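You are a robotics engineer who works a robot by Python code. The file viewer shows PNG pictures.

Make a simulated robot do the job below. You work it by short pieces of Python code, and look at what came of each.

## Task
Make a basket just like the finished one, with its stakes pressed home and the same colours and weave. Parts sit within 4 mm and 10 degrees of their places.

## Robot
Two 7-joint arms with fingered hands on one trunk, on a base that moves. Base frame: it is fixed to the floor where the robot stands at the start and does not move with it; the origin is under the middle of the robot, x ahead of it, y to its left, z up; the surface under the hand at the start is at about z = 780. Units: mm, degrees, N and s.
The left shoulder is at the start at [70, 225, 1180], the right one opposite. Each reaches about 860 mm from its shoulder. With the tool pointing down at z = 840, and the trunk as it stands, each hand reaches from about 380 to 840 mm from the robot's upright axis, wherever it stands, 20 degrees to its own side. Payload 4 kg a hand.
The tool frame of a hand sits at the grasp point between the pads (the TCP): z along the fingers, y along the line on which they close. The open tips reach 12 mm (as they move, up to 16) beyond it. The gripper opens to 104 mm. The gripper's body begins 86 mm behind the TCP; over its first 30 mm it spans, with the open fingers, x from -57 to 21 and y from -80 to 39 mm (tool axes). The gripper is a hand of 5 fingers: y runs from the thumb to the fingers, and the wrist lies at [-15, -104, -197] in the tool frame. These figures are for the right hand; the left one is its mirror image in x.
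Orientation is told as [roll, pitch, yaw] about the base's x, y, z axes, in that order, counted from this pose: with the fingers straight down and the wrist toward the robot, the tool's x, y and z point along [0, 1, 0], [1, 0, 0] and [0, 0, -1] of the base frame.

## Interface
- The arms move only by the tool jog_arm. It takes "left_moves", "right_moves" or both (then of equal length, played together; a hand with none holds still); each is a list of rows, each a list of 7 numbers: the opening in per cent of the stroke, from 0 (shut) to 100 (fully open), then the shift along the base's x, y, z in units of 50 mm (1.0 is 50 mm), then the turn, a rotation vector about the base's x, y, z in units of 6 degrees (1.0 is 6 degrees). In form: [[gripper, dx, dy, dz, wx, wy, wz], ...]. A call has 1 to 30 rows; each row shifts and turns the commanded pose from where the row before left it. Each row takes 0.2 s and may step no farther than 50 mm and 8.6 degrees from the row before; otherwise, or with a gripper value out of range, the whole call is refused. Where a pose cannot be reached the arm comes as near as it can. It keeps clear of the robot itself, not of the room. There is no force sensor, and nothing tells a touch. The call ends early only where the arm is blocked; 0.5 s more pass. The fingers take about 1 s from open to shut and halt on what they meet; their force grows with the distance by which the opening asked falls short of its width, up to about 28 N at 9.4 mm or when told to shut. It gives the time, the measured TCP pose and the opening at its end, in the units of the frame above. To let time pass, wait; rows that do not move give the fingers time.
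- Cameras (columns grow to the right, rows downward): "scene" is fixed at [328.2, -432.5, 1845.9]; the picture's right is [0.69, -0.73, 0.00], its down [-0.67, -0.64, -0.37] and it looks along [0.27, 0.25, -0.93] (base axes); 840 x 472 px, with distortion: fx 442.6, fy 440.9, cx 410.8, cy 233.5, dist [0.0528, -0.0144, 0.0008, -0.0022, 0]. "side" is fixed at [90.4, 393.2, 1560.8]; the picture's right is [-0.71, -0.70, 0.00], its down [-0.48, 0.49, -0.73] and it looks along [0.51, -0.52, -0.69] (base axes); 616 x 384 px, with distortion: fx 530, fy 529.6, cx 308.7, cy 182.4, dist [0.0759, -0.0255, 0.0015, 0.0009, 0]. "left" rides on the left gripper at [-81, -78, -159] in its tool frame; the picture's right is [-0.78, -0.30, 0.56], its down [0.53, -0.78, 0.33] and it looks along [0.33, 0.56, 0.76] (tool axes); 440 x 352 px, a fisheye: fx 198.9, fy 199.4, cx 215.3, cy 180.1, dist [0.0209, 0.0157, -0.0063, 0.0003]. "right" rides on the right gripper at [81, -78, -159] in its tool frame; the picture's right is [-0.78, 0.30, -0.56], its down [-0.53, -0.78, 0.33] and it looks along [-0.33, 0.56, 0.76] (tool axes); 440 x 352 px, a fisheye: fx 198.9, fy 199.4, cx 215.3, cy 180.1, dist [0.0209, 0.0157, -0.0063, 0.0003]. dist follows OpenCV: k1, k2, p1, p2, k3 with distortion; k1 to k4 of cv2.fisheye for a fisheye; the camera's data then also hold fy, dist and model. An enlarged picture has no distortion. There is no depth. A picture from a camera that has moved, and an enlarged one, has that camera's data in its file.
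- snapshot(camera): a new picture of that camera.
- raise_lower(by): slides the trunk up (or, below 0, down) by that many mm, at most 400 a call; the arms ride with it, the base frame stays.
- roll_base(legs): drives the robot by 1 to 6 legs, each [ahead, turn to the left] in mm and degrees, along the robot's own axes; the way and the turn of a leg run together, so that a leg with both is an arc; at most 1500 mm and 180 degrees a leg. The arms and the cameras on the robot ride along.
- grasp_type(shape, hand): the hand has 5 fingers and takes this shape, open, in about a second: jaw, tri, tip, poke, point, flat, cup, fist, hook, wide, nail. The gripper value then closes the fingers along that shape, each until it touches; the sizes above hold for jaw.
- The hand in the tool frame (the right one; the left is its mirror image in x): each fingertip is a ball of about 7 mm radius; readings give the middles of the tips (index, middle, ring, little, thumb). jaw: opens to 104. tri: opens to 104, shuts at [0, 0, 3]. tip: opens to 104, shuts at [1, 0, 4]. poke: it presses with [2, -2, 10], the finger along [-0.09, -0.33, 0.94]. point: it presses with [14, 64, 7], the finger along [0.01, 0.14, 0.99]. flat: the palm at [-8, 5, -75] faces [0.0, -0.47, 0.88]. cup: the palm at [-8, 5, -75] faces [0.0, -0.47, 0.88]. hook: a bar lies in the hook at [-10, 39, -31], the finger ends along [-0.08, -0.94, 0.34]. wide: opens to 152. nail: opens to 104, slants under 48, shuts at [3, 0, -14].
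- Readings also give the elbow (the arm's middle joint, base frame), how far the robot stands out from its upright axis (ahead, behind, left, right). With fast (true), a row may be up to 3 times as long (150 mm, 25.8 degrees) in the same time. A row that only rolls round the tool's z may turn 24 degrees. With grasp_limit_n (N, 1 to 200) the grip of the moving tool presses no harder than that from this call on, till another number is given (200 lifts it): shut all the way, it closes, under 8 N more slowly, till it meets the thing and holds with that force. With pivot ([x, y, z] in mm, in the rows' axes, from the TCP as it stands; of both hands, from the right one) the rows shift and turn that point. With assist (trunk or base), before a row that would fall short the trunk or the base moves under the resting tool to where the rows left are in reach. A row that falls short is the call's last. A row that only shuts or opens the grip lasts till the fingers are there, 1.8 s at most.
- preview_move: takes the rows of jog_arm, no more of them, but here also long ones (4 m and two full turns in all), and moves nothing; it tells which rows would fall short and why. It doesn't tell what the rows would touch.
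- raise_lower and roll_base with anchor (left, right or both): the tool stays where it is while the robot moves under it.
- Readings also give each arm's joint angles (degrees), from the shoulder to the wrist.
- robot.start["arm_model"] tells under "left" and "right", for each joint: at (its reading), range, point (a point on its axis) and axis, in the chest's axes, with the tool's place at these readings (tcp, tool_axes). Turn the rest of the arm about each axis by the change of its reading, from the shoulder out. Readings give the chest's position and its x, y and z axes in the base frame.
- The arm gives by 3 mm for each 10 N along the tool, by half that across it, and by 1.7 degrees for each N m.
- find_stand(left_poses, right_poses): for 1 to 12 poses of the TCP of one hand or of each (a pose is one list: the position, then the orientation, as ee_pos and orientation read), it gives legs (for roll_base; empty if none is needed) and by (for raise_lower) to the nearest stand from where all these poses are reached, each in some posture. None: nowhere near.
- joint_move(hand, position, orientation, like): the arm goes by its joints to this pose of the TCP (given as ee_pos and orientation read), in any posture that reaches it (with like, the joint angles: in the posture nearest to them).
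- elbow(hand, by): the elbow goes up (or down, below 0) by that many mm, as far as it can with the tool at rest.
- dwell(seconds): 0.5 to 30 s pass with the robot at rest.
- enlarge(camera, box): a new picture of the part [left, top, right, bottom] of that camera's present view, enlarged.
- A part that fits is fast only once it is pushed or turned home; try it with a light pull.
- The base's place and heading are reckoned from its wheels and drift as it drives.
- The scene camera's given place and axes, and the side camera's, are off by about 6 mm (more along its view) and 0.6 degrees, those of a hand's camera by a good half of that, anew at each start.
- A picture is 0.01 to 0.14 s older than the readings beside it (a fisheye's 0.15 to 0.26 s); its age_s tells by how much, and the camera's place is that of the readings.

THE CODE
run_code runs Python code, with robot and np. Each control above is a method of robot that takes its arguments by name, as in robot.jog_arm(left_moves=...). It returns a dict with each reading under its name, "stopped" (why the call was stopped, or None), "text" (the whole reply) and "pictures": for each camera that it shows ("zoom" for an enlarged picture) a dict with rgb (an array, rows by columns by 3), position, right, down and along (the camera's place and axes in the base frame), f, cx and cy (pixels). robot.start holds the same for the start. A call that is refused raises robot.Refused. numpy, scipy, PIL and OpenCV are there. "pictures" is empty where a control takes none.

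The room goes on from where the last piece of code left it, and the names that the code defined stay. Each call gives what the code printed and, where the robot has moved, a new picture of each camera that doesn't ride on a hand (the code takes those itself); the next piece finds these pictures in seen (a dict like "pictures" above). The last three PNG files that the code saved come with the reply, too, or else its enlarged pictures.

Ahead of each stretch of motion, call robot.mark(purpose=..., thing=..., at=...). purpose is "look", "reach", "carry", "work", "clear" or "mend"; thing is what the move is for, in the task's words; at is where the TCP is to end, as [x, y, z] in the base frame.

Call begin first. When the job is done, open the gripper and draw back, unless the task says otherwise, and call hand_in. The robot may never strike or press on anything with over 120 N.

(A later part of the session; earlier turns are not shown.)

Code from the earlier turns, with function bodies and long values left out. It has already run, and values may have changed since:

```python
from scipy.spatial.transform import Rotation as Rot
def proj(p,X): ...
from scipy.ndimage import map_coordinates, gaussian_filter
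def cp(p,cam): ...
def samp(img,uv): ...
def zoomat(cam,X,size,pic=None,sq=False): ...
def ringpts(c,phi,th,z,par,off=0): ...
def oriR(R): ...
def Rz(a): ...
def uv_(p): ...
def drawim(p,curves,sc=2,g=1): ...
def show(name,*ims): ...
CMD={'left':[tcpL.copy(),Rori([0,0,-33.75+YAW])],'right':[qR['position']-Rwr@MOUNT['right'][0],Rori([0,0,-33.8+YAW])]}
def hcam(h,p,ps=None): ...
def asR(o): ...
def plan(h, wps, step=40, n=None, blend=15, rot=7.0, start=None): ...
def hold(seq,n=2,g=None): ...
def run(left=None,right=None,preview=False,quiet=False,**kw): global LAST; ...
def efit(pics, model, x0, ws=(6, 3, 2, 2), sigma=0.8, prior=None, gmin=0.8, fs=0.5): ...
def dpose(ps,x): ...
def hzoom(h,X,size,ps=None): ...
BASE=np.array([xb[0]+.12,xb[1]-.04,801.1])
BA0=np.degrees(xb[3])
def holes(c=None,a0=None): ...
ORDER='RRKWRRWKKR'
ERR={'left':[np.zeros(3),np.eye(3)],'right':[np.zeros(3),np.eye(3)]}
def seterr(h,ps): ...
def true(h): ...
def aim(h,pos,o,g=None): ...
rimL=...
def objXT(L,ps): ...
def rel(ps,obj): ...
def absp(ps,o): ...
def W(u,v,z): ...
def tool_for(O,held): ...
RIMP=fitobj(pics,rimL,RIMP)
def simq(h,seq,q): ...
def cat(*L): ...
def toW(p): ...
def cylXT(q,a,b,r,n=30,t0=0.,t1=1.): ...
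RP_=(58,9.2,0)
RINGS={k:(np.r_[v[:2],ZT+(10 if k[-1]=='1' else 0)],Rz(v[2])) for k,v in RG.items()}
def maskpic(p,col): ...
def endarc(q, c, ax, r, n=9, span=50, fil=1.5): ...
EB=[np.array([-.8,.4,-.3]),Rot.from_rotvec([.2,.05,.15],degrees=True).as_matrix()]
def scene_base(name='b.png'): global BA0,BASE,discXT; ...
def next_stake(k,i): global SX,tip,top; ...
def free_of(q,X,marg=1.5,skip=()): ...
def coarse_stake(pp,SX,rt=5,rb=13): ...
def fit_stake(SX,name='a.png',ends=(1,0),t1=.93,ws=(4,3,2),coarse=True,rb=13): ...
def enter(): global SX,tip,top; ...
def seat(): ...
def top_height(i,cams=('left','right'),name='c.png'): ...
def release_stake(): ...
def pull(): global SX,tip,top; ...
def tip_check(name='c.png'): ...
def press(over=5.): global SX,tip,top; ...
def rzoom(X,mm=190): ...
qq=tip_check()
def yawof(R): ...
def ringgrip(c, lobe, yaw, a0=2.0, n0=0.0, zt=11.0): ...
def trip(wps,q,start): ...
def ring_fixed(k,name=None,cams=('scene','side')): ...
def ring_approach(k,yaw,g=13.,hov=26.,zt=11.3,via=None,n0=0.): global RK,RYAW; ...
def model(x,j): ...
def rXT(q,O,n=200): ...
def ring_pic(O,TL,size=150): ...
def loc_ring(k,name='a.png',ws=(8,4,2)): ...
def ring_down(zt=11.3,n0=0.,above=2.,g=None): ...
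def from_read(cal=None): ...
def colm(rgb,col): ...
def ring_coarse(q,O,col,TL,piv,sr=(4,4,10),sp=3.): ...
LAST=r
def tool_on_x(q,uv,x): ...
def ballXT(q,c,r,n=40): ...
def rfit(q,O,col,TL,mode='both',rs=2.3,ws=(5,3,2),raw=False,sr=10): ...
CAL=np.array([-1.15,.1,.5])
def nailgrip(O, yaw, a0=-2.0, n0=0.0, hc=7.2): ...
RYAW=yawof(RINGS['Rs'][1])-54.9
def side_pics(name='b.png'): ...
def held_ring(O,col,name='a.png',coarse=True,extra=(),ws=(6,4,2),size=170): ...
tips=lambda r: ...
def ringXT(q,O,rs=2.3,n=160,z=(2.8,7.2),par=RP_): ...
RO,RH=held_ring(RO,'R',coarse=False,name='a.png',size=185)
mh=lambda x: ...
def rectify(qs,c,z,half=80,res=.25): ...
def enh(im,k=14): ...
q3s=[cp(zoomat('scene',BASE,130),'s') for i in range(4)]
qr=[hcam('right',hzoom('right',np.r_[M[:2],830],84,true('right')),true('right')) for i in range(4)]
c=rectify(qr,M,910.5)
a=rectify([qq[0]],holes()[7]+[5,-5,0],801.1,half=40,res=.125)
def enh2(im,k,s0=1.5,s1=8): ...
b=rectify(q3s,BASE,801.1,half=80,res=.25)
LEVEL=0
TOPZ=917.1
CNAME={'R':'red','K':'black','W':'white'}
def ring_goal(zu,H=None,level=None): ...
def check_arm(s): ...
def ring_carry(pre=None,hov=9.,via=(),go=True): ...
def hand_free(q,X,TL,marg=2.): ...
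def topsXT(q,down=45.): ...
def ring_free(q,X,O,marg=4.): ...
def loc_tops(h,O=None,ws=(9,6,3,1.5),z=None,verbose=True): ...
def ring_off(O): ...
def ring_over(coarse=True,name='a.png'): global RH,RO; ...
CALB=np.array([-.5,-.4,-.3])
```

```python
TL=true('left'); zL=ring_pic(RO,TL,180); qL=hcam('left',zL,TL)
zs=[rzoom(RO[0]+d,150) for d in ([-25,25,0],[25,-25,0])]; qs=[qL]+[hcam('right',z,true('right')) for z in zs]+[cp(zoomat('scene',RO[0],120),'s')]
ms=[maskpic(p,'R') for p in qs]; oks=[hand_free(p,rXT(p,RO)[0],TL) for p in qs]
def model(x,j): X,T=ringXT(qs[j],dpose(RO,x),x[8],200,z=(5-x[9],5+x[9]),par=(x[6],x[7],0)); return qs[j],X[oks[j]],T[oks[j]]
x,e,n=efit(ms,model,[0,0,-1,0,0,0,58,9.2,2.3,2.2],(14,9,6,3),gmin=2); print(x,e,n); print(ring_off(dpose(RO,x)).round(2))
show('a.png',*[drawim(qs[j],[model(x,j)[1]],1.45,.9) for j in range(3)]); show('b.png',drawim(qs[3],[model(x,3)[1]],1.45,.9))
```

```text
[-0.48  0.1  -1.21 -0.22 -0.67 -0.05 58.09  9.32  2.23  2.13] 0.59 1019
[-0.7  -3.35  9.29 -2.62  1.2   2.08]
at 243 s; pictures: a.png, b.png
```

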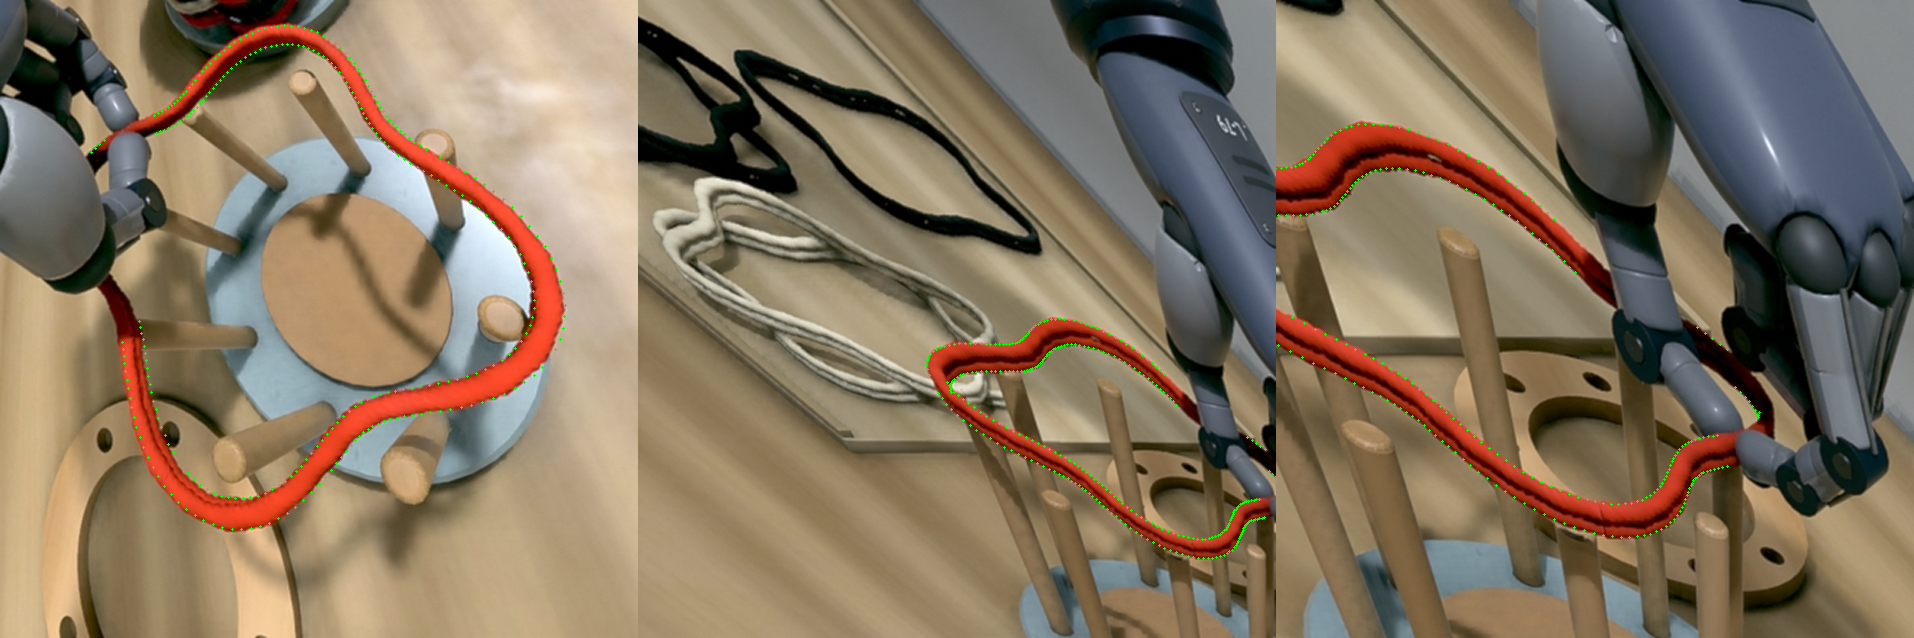

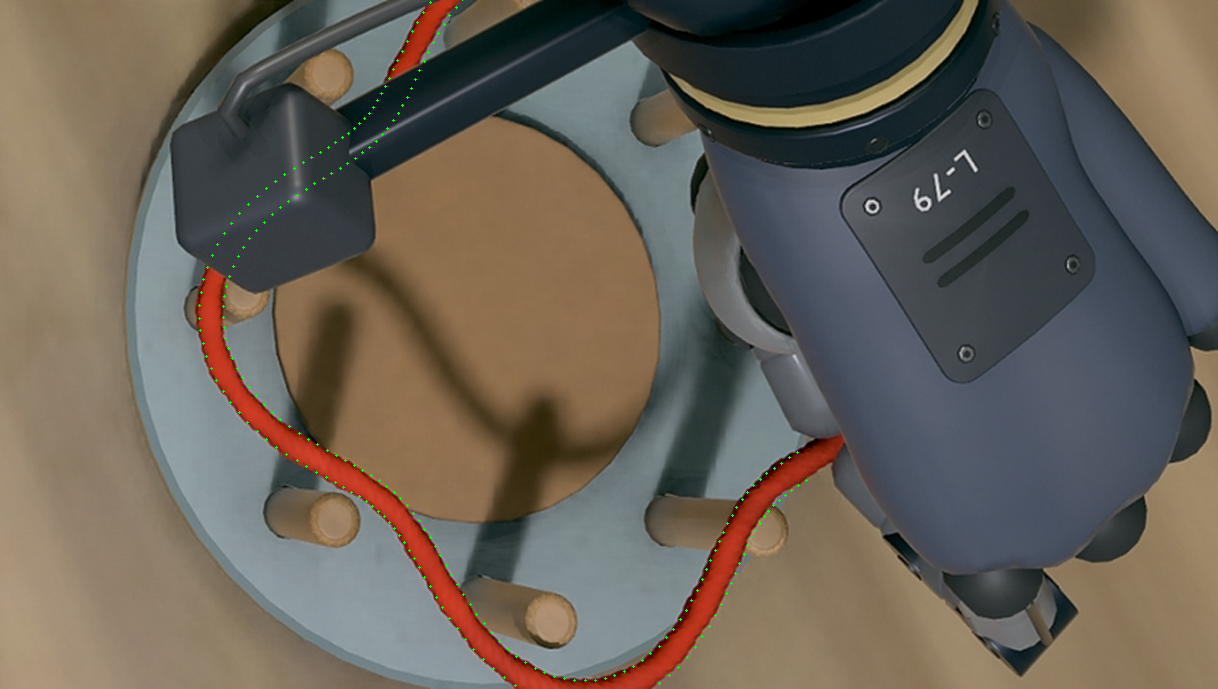

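```python
RO=dpose(RO,x); RH=rel(true('left'),RO); RP_=(58.1,9.3,0)
def rXT(q,O,n=200): return ringXT(q,O,2.25,n,z=(2.85,7.15),par=RP_)
def ring_over(coarse=True,name='a.png'):
    global RO,RH
    col=RK[0]; ERR['left']=[toW(LAST['left_ee_pos'])+CALB-CMD['left'][0],ERR['left'][1]]; TL=true('left'); O=absp(TL,RH)
    zL=hzoom('left',O[0]*.5+(BASE+[0,0,116])*.5,180,TL)
    if coarse: O=ring_coarse(hcam('left',zL,TL),O,col,TL,TL[0]+TL[1]@[0,0,-12],sr=(3,3,4),sp=2.)
    H=rel(TL,O); qL,XL,_=loc_tops('left',O,z=zL); TL=true('left'); O=absp(TL,H); loc_tops('right',O)
    qs=[qL]+[hcam('right',rzoom(O[0]+d,150),true('right')) for d in ([-25,25,0],[25,-25,0])]
    ms=[maskpic(p,col) for p in qs]; oks=[hand_free(p,rXT(p,O)[0],TL) for p in qs]
    oks=[ok&free_of(p,rXT(p,O)[0],1.) for ok,p in zip(oks,qs)] if O[0][2]<TOPZ else oks
    def model(x,j): X,T=rXT(qs[j],dpose(O,x)); return qs[j],X[oks[j]],T[oks[j]]
    g=2 if col!='W' else .8
    x,e,n=efit(ms[:1],model,np.zeros(6),(7,4,2),prior=lambda x:x/10,gmin=g); x1=x.copy()
    x,e,n=efit(ms,model,x+[0,0,-.8,0,0,0],(8,5,3),prior=lambda x:x/10,gmin=g); RO=dpose(O,x); RH=rel(TL,RO)
    print('ring off [x,y,height over tops | lean x,y | turn]',ring_off(RO).round(2),e,n,'left alone',ring_off(dpose(O,x1)).round(1),'in tool',RH[0].round(1),np.degrees(RH[1][:2,2]).round(1))
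    if name: show(name,drawim(qL,[model(x,0)[1],XL],1.45,.9),*[drawim(qs[j],[model(x,j)[1]],1.45,.9) for j in (1,2)])
def ring_align(h=3.):
    gp,gR=ring_goal(TOPZ+h); robot.mark(purpose='carry',thing=CNAME[RK[0]]+' weaver ring',at=list(gp))
    r=run(hold(plan('left',[aim('left',gp,gR)],n=2),3),quiet=True); assert not r['stopped']; ring_over(coarse=False)
ring_align()
```

```text
left err [ 0.68 -1.31  0.95] [ 0.29 -0.34  0.12] 0.21 168 of 184
right err [ 0.05  0.75 -1.45] [-0.01 -0.08 -0.02] 0.32 197 of 205
ring off [x,y,height over tops | lean x,y | turn] [ 0.11  0.79  2.63  0.05 -0.23  0.3 ] 0.42 863 left alone [ 0.2  0.7  2.6  0.3 -0.6  0.3] in tool [-31.9 -51.   -9.7] [-5.4  5.4]
at 244 s; pictures: scene, side, a.png
```

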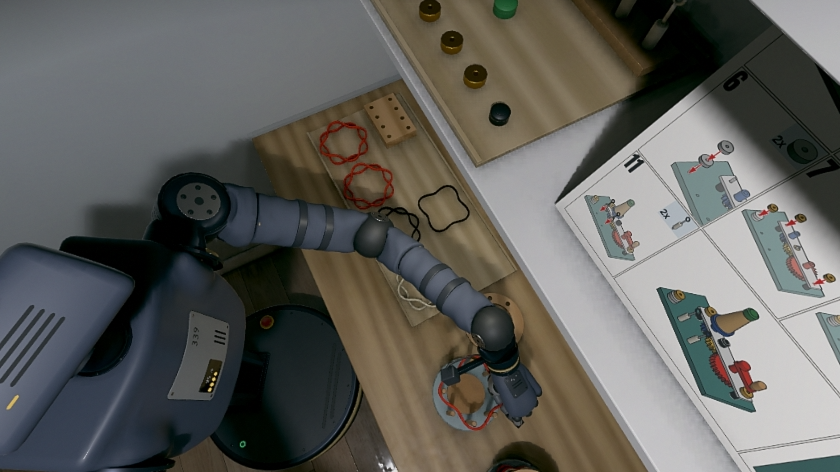

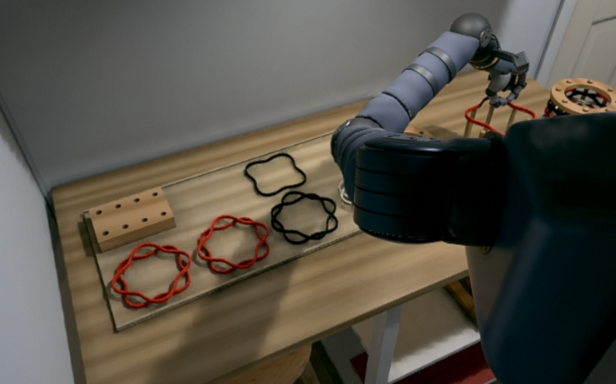

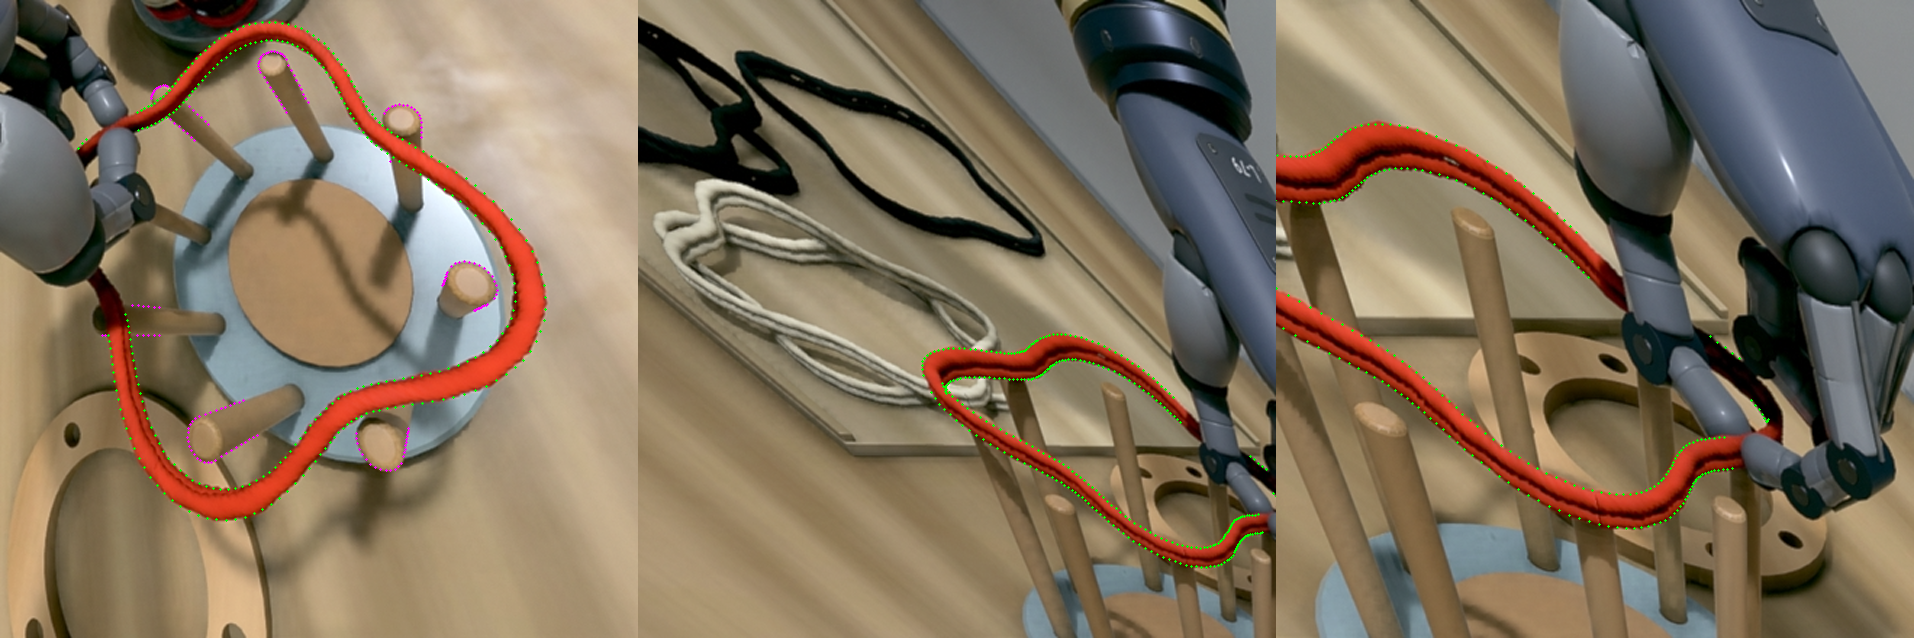

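```python
def finger_room(ps):
    ft=np.array(LAST['left_fingertips']); A=np.array
    caps={'thumb':[(ft[4],ft[4]+[0,-22,-9],8.),(ft[4]+[0,-22,-9],A([0,-45,-55.]),10.),(A([0,-45,-62.]),A([5,-60,-110.]),17.)],'index':[(ft[0],ft[0]+[0,16,-8],7.5),(ft[0]+[0,16,-8],ft[0]+[0,34,-30],8.5)]}
    for i,nm in ((1,'middle'),(2,'ring'),(3,'little')): caps[nm]=[(ft[i],ft[i]+[0,8,14],8.),(ft[i]+[0,8,14],ft[i]+[0,32,2],9.)]
    out={}
    for nm,cs in caps.items():
        m=1e9
        for a,b,r in cs:
            P_=(a+(b-a)*np.linspace(0,1,10)[:,None])@ps[1].T+ps[0]
            for h in holes(): m=min(m,(np.hypot(np.maximum(np.linalg.norm(P_[:,:2]-h[:2],axis=1)-3.5,0),np.maximum(P_[:,2]-TOPZ+1.5,0))-1.5-r).min())
        out[nm]=round(float(m),1)
    return out
for d in (10,20,30,40,50): print(d,finger_room(ring_goal(TOPZ-d)))
def ring_lower(d,n=4):
    gp,gR=ring_goal(TOPZ-d); g=aim('left',gp,gR); p0=CMD['left'][0]; robot.mark(purpose='carry',thing=CNAME[RK[0]]+' weaver ring',at=list(gp))
    s=([(np.r_[g[0][:2],p0[2]-1.5],g[1],0.)] if RO[0][2]>TOPZ else []); s+=plan('left',[g],n=n,start=s[-1] if s else None)
    r=run(hold(s,2),quiet=True); assert not r['stopped']; print(r['time'],tips(r)); ring_over(coarse=False)
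ring_lower(12,3)
```

```text
10 {'thumb': 4.3, 'index': 6.2, 'middle': 20.7, 'ring': 27.2, 'little': 34.9}
20 {'thumb': 4.3, 'index': 6.2, 'middle': 12.6, 'ring': 18.8, 'little': 27.3}
30 {'thumb': 4.3, 'index': 6.2, 'middle': 6.7, 'ring': 11.9, 'little': 21.0}
40 {'thumb': 4.0, 'index': 6.2, 'middle': 1.5, 'ring': 8.1, 'little': 17.1}
50 {'thumb': 0.3, 'index': 6.2, 'middle': -3.1, 'ring': 5.0, 'little': 16.2}
245.4 [[-4.3, 5.0, -13.4], [-2.8, -10.2, -16.0]]
left err [ 0.65 -1.18  0.77] [ 0.12 -0.05 -0.07] 0.18 149 of 162
right err [-0.09  0.15 -1.46] [ 0.05 -0.05  0.  ] 0.27 198 of 227
ring off [x,y,height over tops | lean x,y | turn] [  0.24   0.17 -12.19   0.28   0.    -0.12] 0.59 635 left alone [  0.3   0.2 -12.2   0.7  -0.1  -0.1] in tool [-31.9 -51.   -9.7] [-5.3  5.6]
at 245 s; pictures: scene, side, a.png
```

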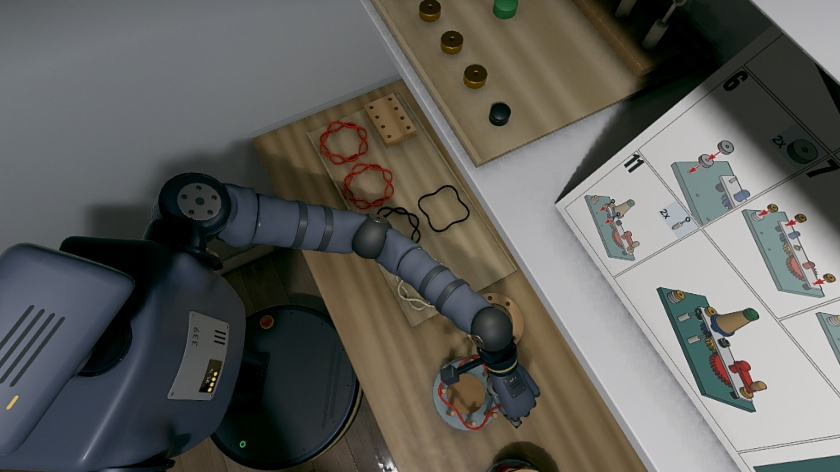

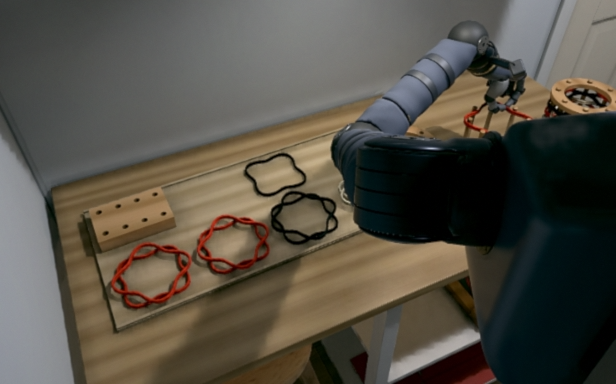

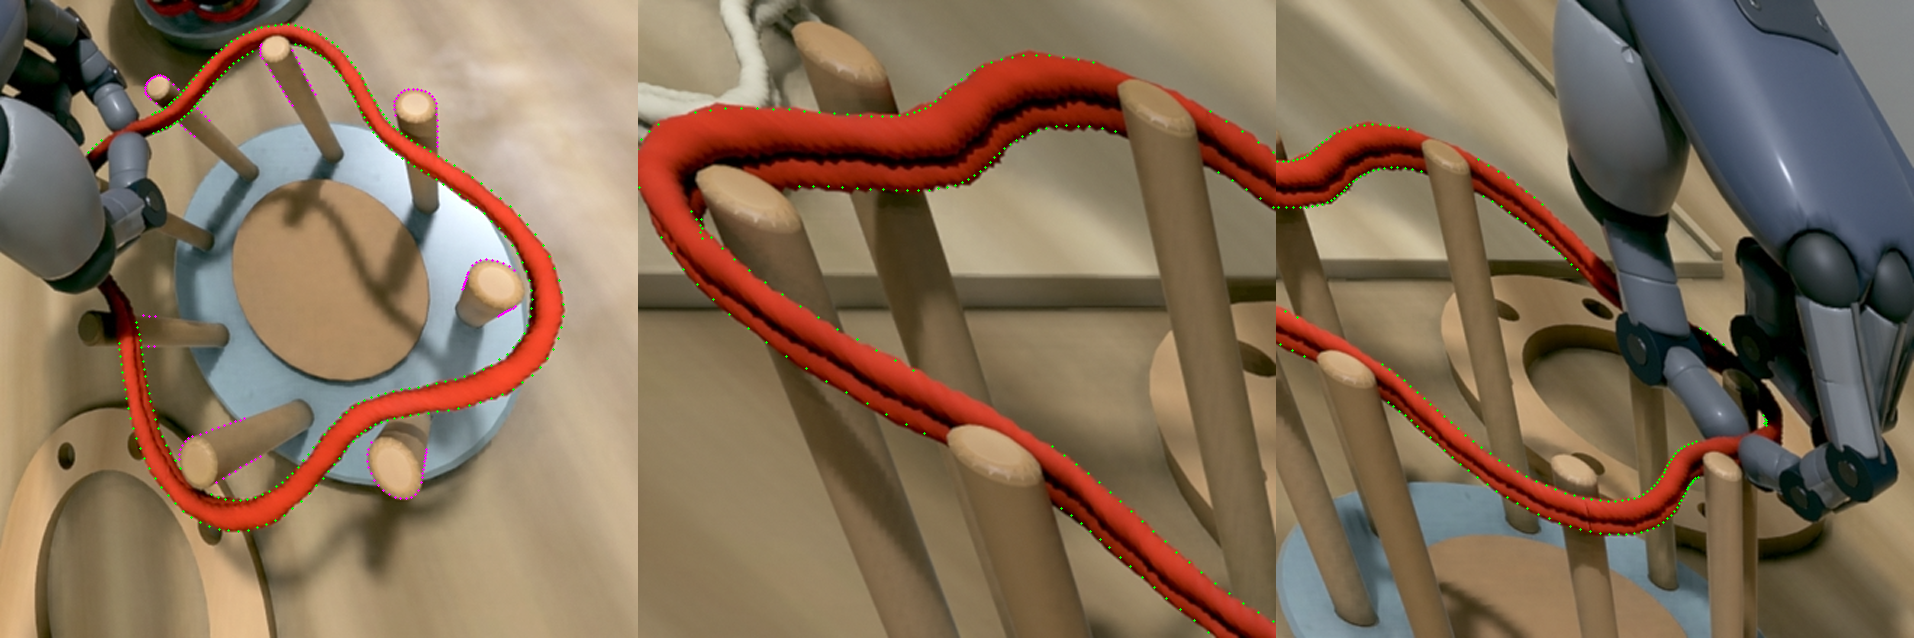

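```python
def ring_release(d=32.,g=15.):
    gp,gR=ring_goal(TOPZ-d); t=aim('left',gp,gR); p0=CMD['left'][0]; thing=CNAME[RK[0]]+' weaver ring'
    robot.mark(purpose='carry',thing=thing,at=list(gp))
    s=([(np.r_[t[0][:2],p0[2]-1.5],t[1],0.)] if RO[0][2]>TOPZ else []); s+=plan('left',[t],n=max(2,int(np.ceil((p0[2]-t[0][2])/8))),start=s[-1] if s else None)
    r=run(hold(s,1),quiet=True); assert not r['stopped']
    robot.mark(purpose='clear',thing=thing,at=list(gp+[0,0,d+12]))
    r=run([(t[0],t[1],g)],quiet=True); print(r['time'],tips(r))
def stack_pics(name='a.png',lv=None):
    lv=LEVEL if lv is None else lv; O=(np.r_[BASE[:2],801.1+10*lv],Rz(BA0+45*lv))
    qs=[hcam('right',rzoom(BASE+[0,0,20+5*lv],190),true('right')),hcam('left',hzoom('left',BASE+[0,0,10*lv],150,true('left')),true('left'))]
    show(name,*[drawim(q,[rXT(q,O,100)[0]],1.9,.9) for q in qs])
ring_release(); stack_pics()
```

```text
247.9 [[-3.1, 15.3, -13.8], [-3.5, -16.1, -14.6]]
at 248 s; pictures: scene, side, a.png
```

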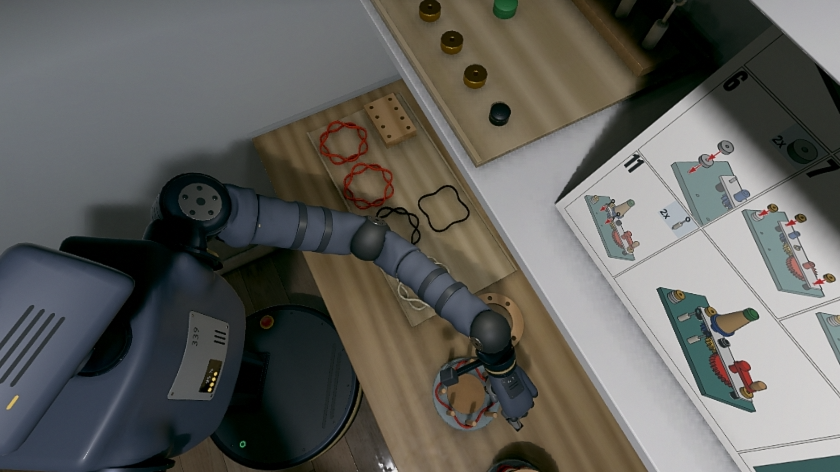

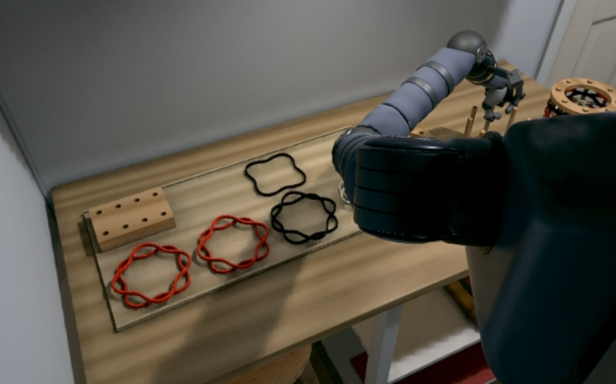

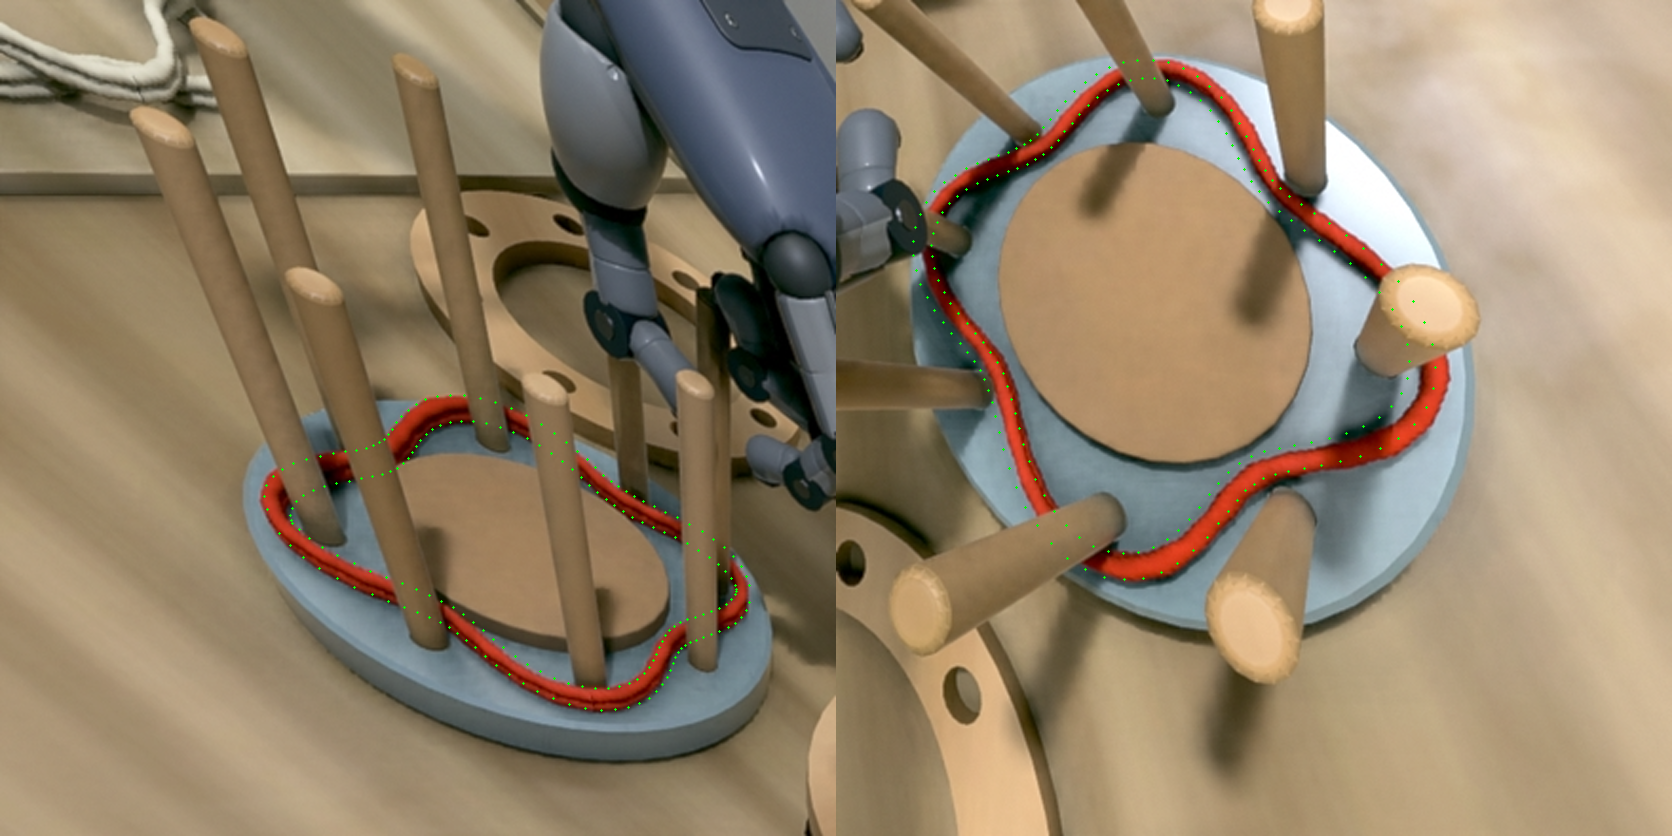

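```python
BELOW={'W1':'W0','K1':'K0','Ra1':'Ra0','Rb1':'Rb0'}; STACK=[]
def loc_pile(k,name='a.png',ws=(9,6,4,2)):
    global CAL
    from_read(); t=true('left'); Os=[RINGS[k]]+([RINGS[BELOW[k]]] if k in BELOW else []); z=ring_pic(Os[0],t,165); m=maskpic(z,k[0]); q=hcam('left',m,t)
    XT=lambda q:cat(*[rXT(q,O) for O in Os]); X=XT(q)[0]; ok=hand_free(q,X,t)
    if len(Os)==2: ok[:400]&=ring_free(q,X[:400]+[0,0,-0],Os[1],2.)|False; ok[400:]&=ring_free(q,X[400:],Os[0],2.5)
    def model(x,j): q=hcam('left',m,dpose(t,x)); X,T=XT(q); return q,X[ok],T[ok]
    x,e,n=efit([m],model,np.zeros(6),ws,prior=lambda x:np.r_[x[:3]/10,x[3:5]/.2,x[5]/.5]*.5,gmin=2 if k[0]!='W' else .8); TL=dpose(t,x); seterr('left',TL); CAL=TL[0]-toW(LAST['left_ee_pos'])
    print('true-cmd',ERR['left'][0],Rot.from_matrix(ERR['left'][1]).as_rotvec(degrees=True),'true-read',CAL,e,n,'of',ok.sum())
    if name: show(name,drawim(hcam('left',z,TL),[model(x,0)[1]],1.6,.9))
def check_stack(name='b.png'):
    lv=len(STACK)-1; col=STACK[-1]; O=(np.r_[BASE[:2],801.1+10*lv],Rz(BA0+45*lv)); loc_tops('right',verbose=False)
    qs=[cp(zoomat('scene',BASE+[0,0,50],140),'s'),hcam('right',rzoom(BASE+[0,0,20+5*lv],190),true('right'))]; ms=[maskpic(q,col) for q in qs]
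    B_=(O[0]-[0,0,10],Rz(45)@O[1]); oks=[free_of(q,rXT(q,O)[0],1.) for q in qs]
    def model(x,j): X,T=rXT(qs[j],dpose(O,x)); return qs[j],X[oks[j]],T[oks[j]]
    x,e,n=efit(ms,model,np.zeros(6),(8,5,3),prior=lambda x:x/3,gmin=2 if col!='W' else .8); print('ring',lv+1,'off its place',x.round(1),e,n)
    if name: show(name,drawim(qs[0],[model(x,0)[1]],1.2,.9),drawim(qs[1],[model(x,1)[1]],1.6,.9))
def next_ring(k,yaw0,via=(),hov=20.,first=True):
    global RK,RYAW,LEVEL
    p0,R0_=CMD['left']; STACK.append(RK[0]); LEVEL=len(STACK); assert ORDER[LEVEL]==k[0] and ''.join(STACK)==ORDER[:LEVEL]
    up=928-p0[2]; s0=plan('left',[(p0+[0,0,up],None,16.)],n=3 if up>25 else 2)
    RYAW=yaw0+((yawof(RINGS[k][1])-54.9-yaw0+45)%90-45); gp=nailgrip(RINGS[k],RYAW); ERR['left']=[CAL*[1,1,0]+[0,0,1.],np.eye(3)]; g=aim('left',gp+[0,0,hov],RYAW)
    d=gp[:2]-BASE[:2]; D=np.linalg.norm(d); dR=Rot.from_matrix(g[1]@R0_.T).as_rotvec(); part=lambda f:Rot.from_rotvec(dR*f).as_matrix()@R0_
    wps=[(np.r_[BASE[:2]+d/D*150,930.],part(.3),None)]+[(v,part(f),None) for v,f in via]+[(g[0]+[0,0,26],g[1],None),g]
    s=plan('left',wps,step=44,blend=18,start=s0[-1]); check_arm(s0+s)
    robot.mark(purpose='clear',thing=CNAME[RK[0]]+' weaver ring',at=list(p0+[0,0,up])); r=run(s0,quiet=True); assert not r['stopped']
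    RK=k; robot.mark(purpose='reach',thing=CNAME[k[0]]+' weaver ring',at=list(gp)); r=run(hold(s,3),quiet=True); assert not r['stopped']; print(r['time'],'yaw',RYAW,tips(r),'elbow',uv_(toW(r['left_elbow'])),r['left_joint angles'])
    scene_base(None); check_stack(); loc_pile(k)
CAL=np.array([-1.15,.1,.5])
next_ring('Ra1',17,via=[(W(60,680,880),.65)])
```

```text
rows 24 elbow u max 416 z min 966 q4 max 131 q6 min -88 end [-46.  47.  33. 125.  19. -80.  77.]
253.8 yaw 16.91391073709623 [[-3.1, 15.3, -13.8], [-3.5, -16.1, -14.6]] elbow [411.11 293.96] [-46.1, 47.5, 34.1, 124.4, 20.5, -80.5, 76.2]
base moved [ 0.01  0.03 -0.02] 0.43 148
disc off [-1.7   1.27] 0.49 99
tops off [[-0.0, 0.4], [-0.1, -0.0], [-0.0, -0.0], [-0.7, 0.0], [0.0, -0.3], [-0.1, -0.0], [-0.1, -0.1], [-0.0, 0.1]]
ring 1 off its place [-0.9  0.1  0.2 -0.2 -0.1 -1.2] 0.39 609
true-cmd [ 2.1  -0.49  1.26] [-0.03  0.49  0.08] true-read [-0.89  0.33  1.17] 0.42 509 of 558
at 254 s; pictures: scene, side, b.png, a.png
```

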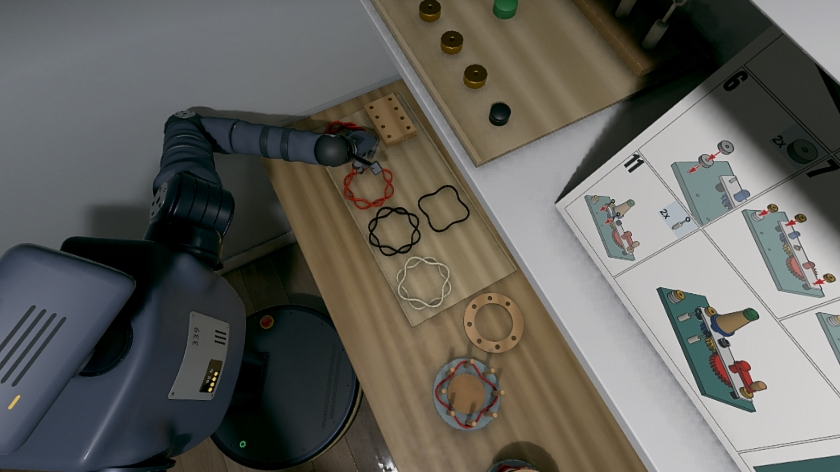

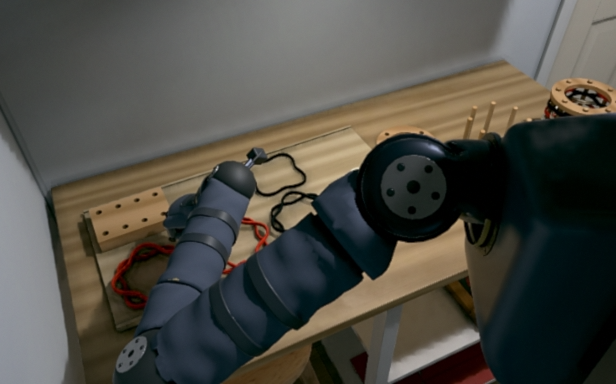

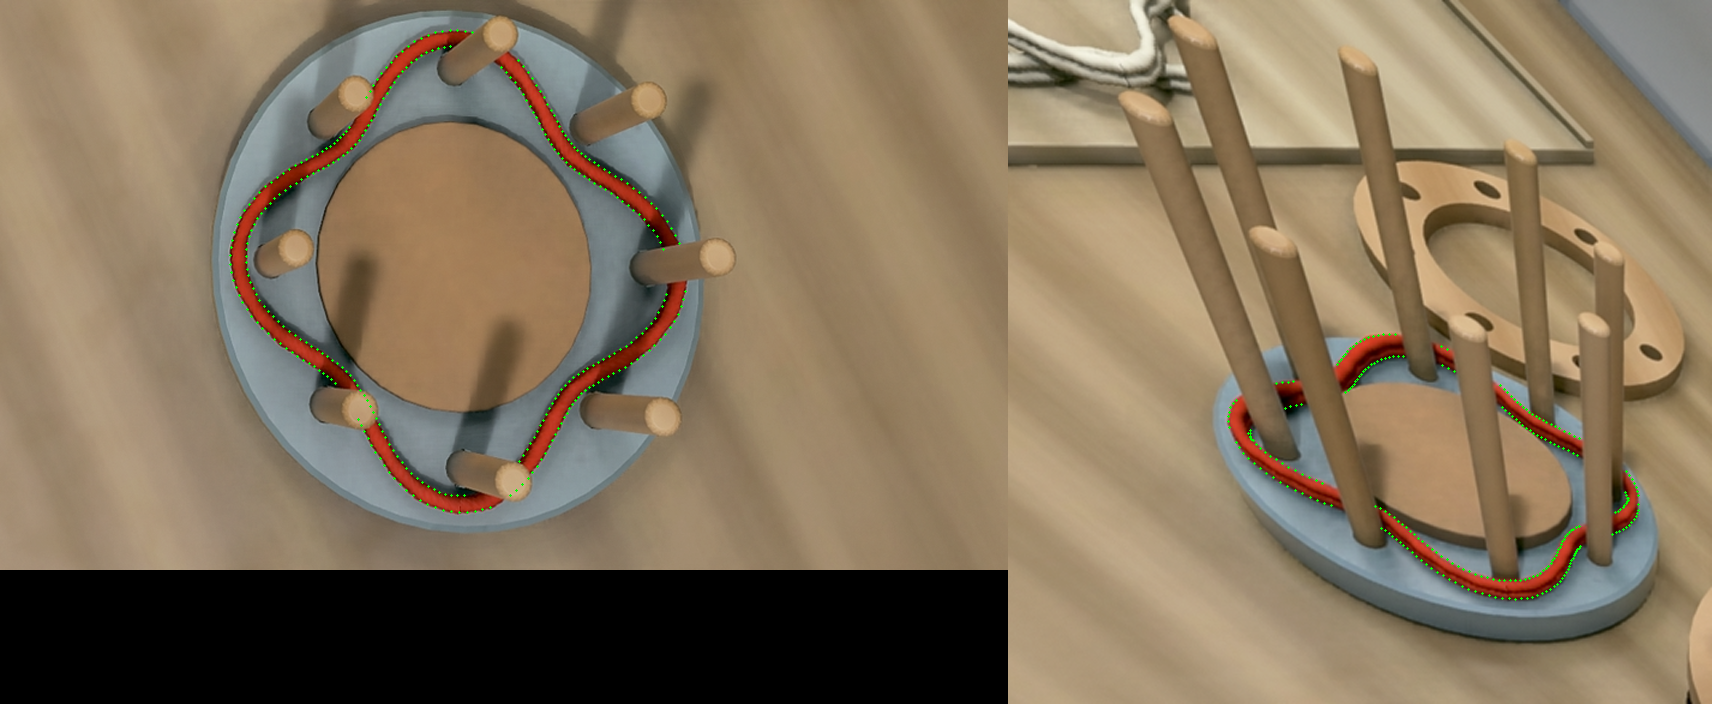

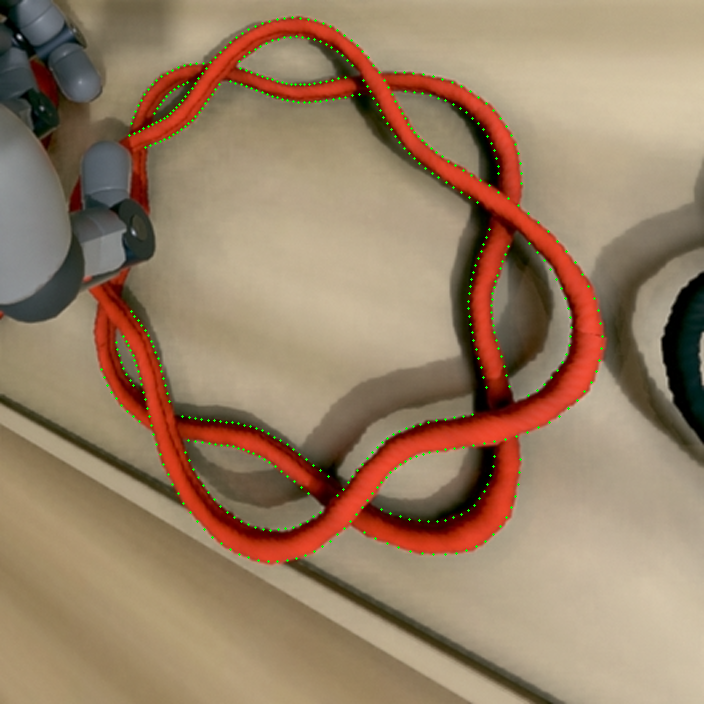

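```python
def ring_down(hc=7.6,a0=-2.):
    global GP
    GP=nailgrip(RINGS[RK],RYAW,a0=a0,hc=hc); ERR['left'][0]=CAL+.5*(toW(LAST['left_ee_pos'])-CMD['left'][0])
    s=plan('left',[aim('left',GP+[0,0,1.],RYAW)],n=3); r=run(hold(s,3),quiet=True); assert not r['stopped']
    e=toW(r['left_ee_pos'])+CAL-GP; print(r['time'],tips(r),'off (tool axes)',asR(RYAW).T@e); return e
def ring_shut(e,f=7):
    global RO,RH
    p0,R0_=CMD['left']; p1=p0-np.clip(e,-3,3)*[.8,.8,1]; r=run([(p1,R0_,16.),(p1,R0_,0.)],quiet=True,grasp_limit_n=f); assert not r['stopped']
    print(r['time'],tips(r),r['left_width'],'off',asR(RYAW).T@(toW(r['left_ee_pos'])+CAL-GP))
    ERR['left'][0]=toW(r['left_ee_pos'])+CAL-p1; RO,RH=held_ring(RINGS[RK],RK[0],coarse=False,ws=(10,7,4,2))
e=ring_down(); side_pics()
```

```text
255.1 [[-3.1, 15.3, -13.8], [-3.5, -16.1, -14.6]] off (tool axes) [ 0.29  1.38 -1.36]
at 255 s; pictures: scene, side, b.png
```

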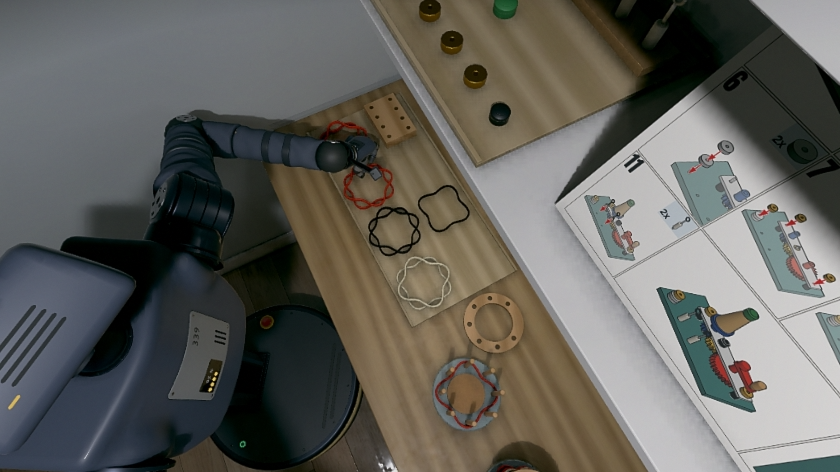

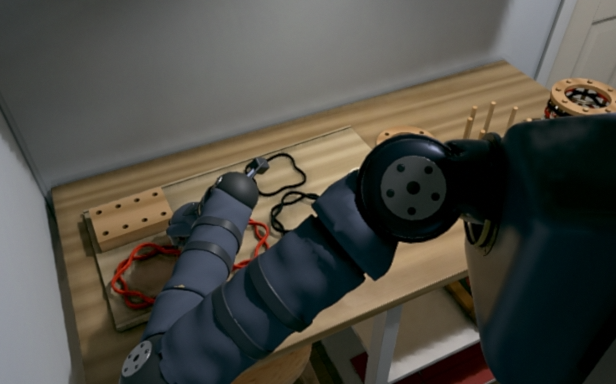

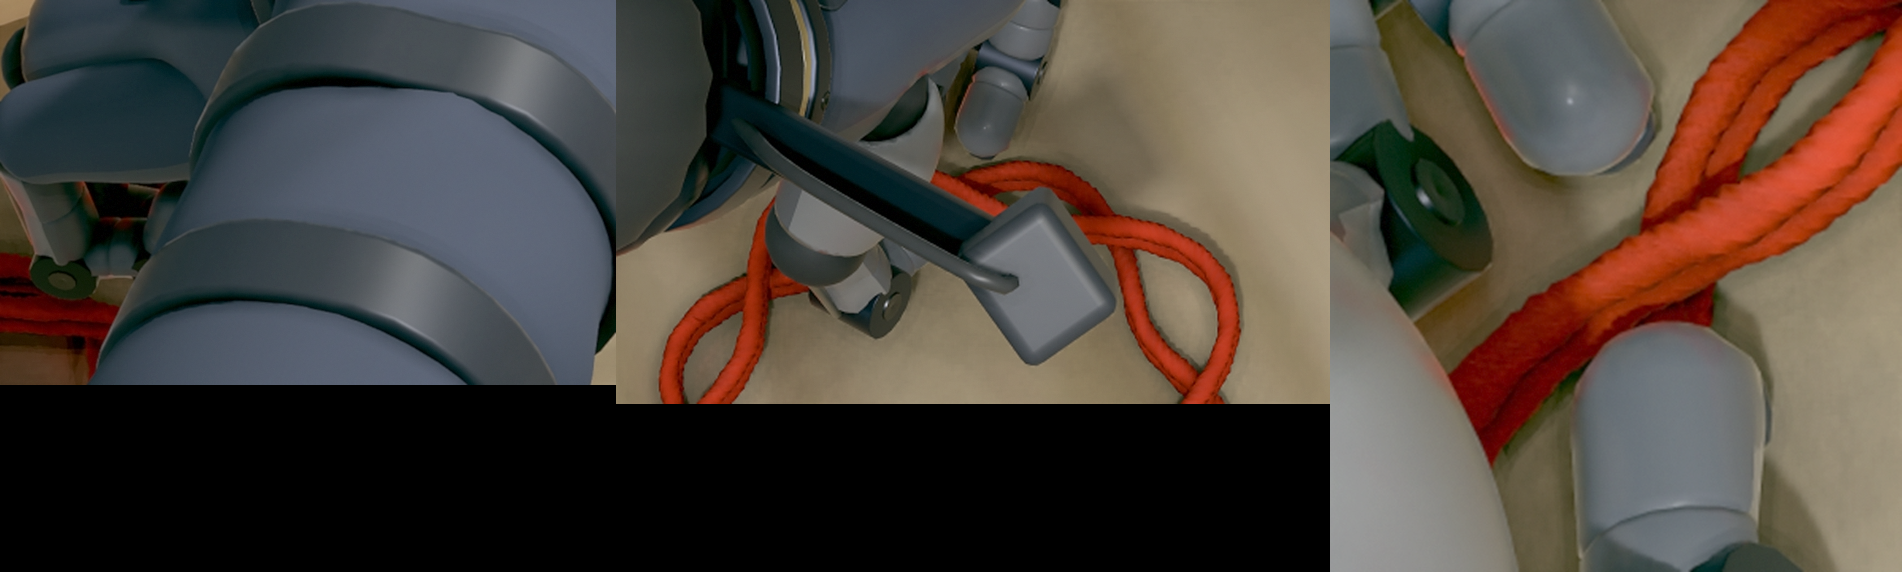

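```python
ring_shut(e); side_pics()
```

```text
256.2 [[-3.2, 14.9, -13.1], [-2.9, -11.0, -14.7]] 12.6 off [ 0.69 -1.11 -0.96]
ring in tool [-31.28 -50.31  -7.84] underside at pinch -8.2 up [-0.3 -0.2] | world [651.66  21.79 799.7 ] [  0.38   0.04 -19.78] 0.48 274
at 256 s; pictures: scene, side, a.png, b.png
```

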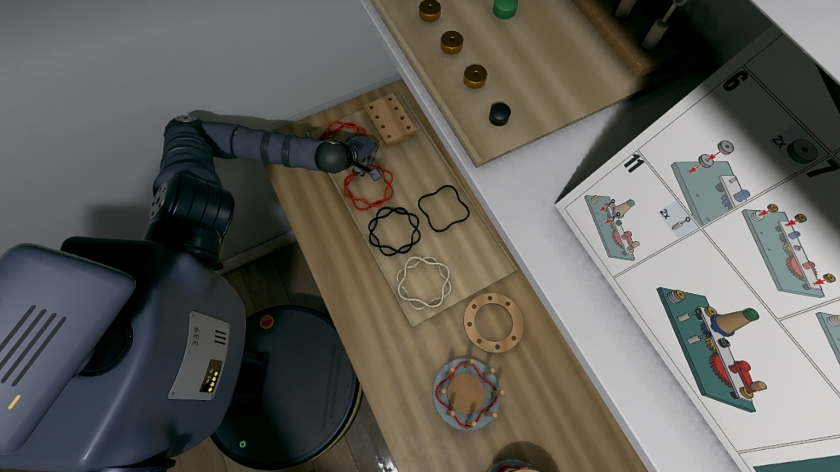

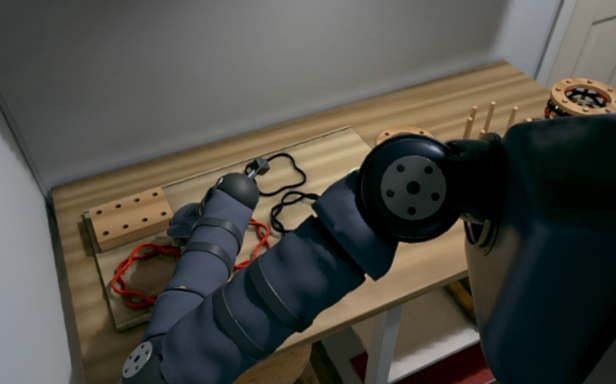

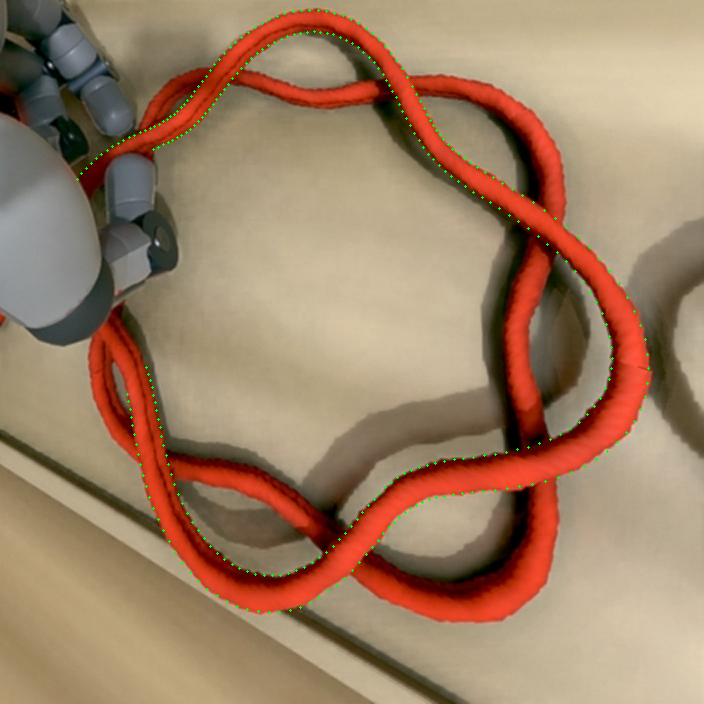

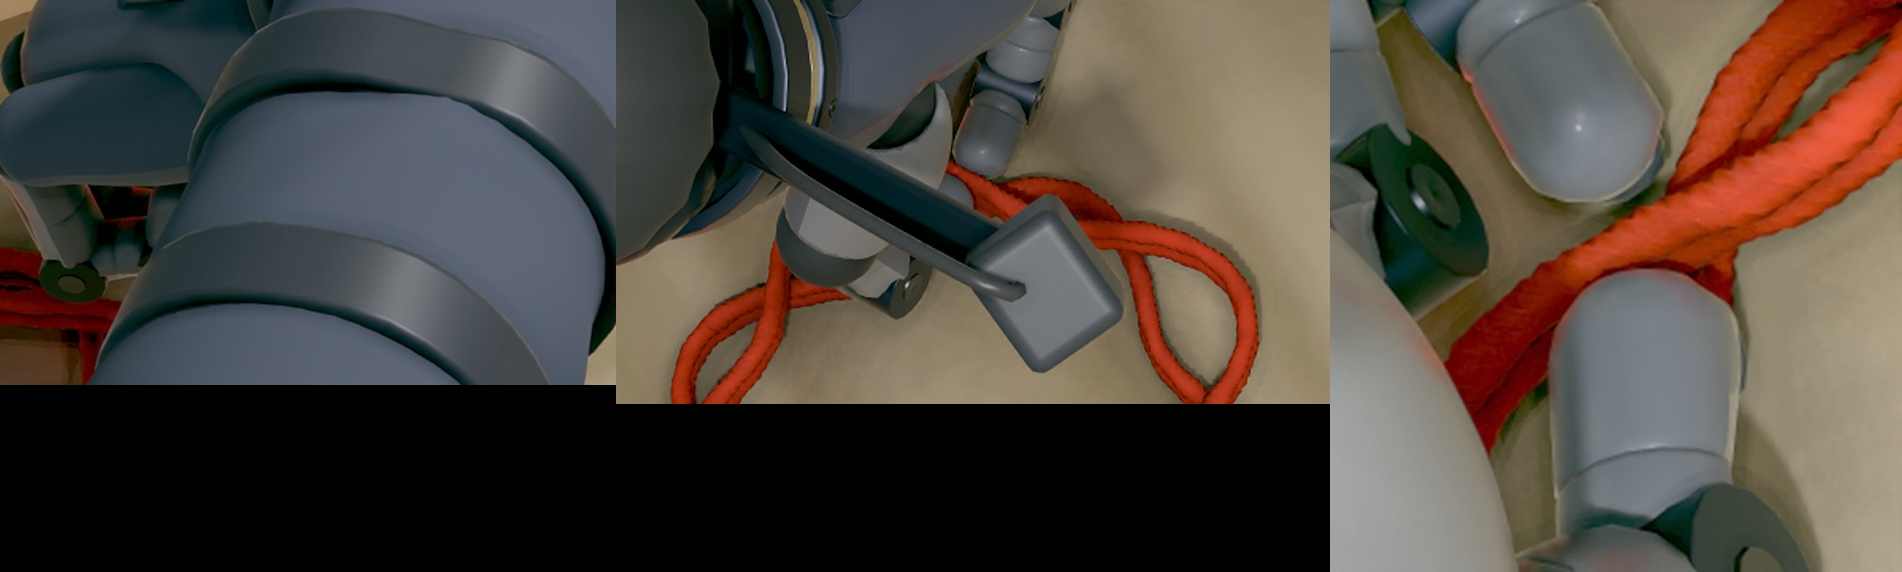

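```python
TL=true('left'); X=TL[0]+TL[1]@[-2,0,-10]; z4=hzoom('left',X,30,TL); q4=hcam('left',z4,TL); ft=np.array(LAST['left_fingertips']); B=[TL[0]+TL[1]@ft[i] for i in (0,4)]
z3=zoomat('scene',X,40)
show('a.png',drawim(q4,[ballXT(q4,B[0],7),ballXT(q4,B[1],7.5),rXT(q4,RINGS['Ra0'],500)[0],rXT(q4,RO,500)[0]],2,.7),drawim(z3,[],1.2,.7))
```

```text
at 256 s; pictures: a.png
```

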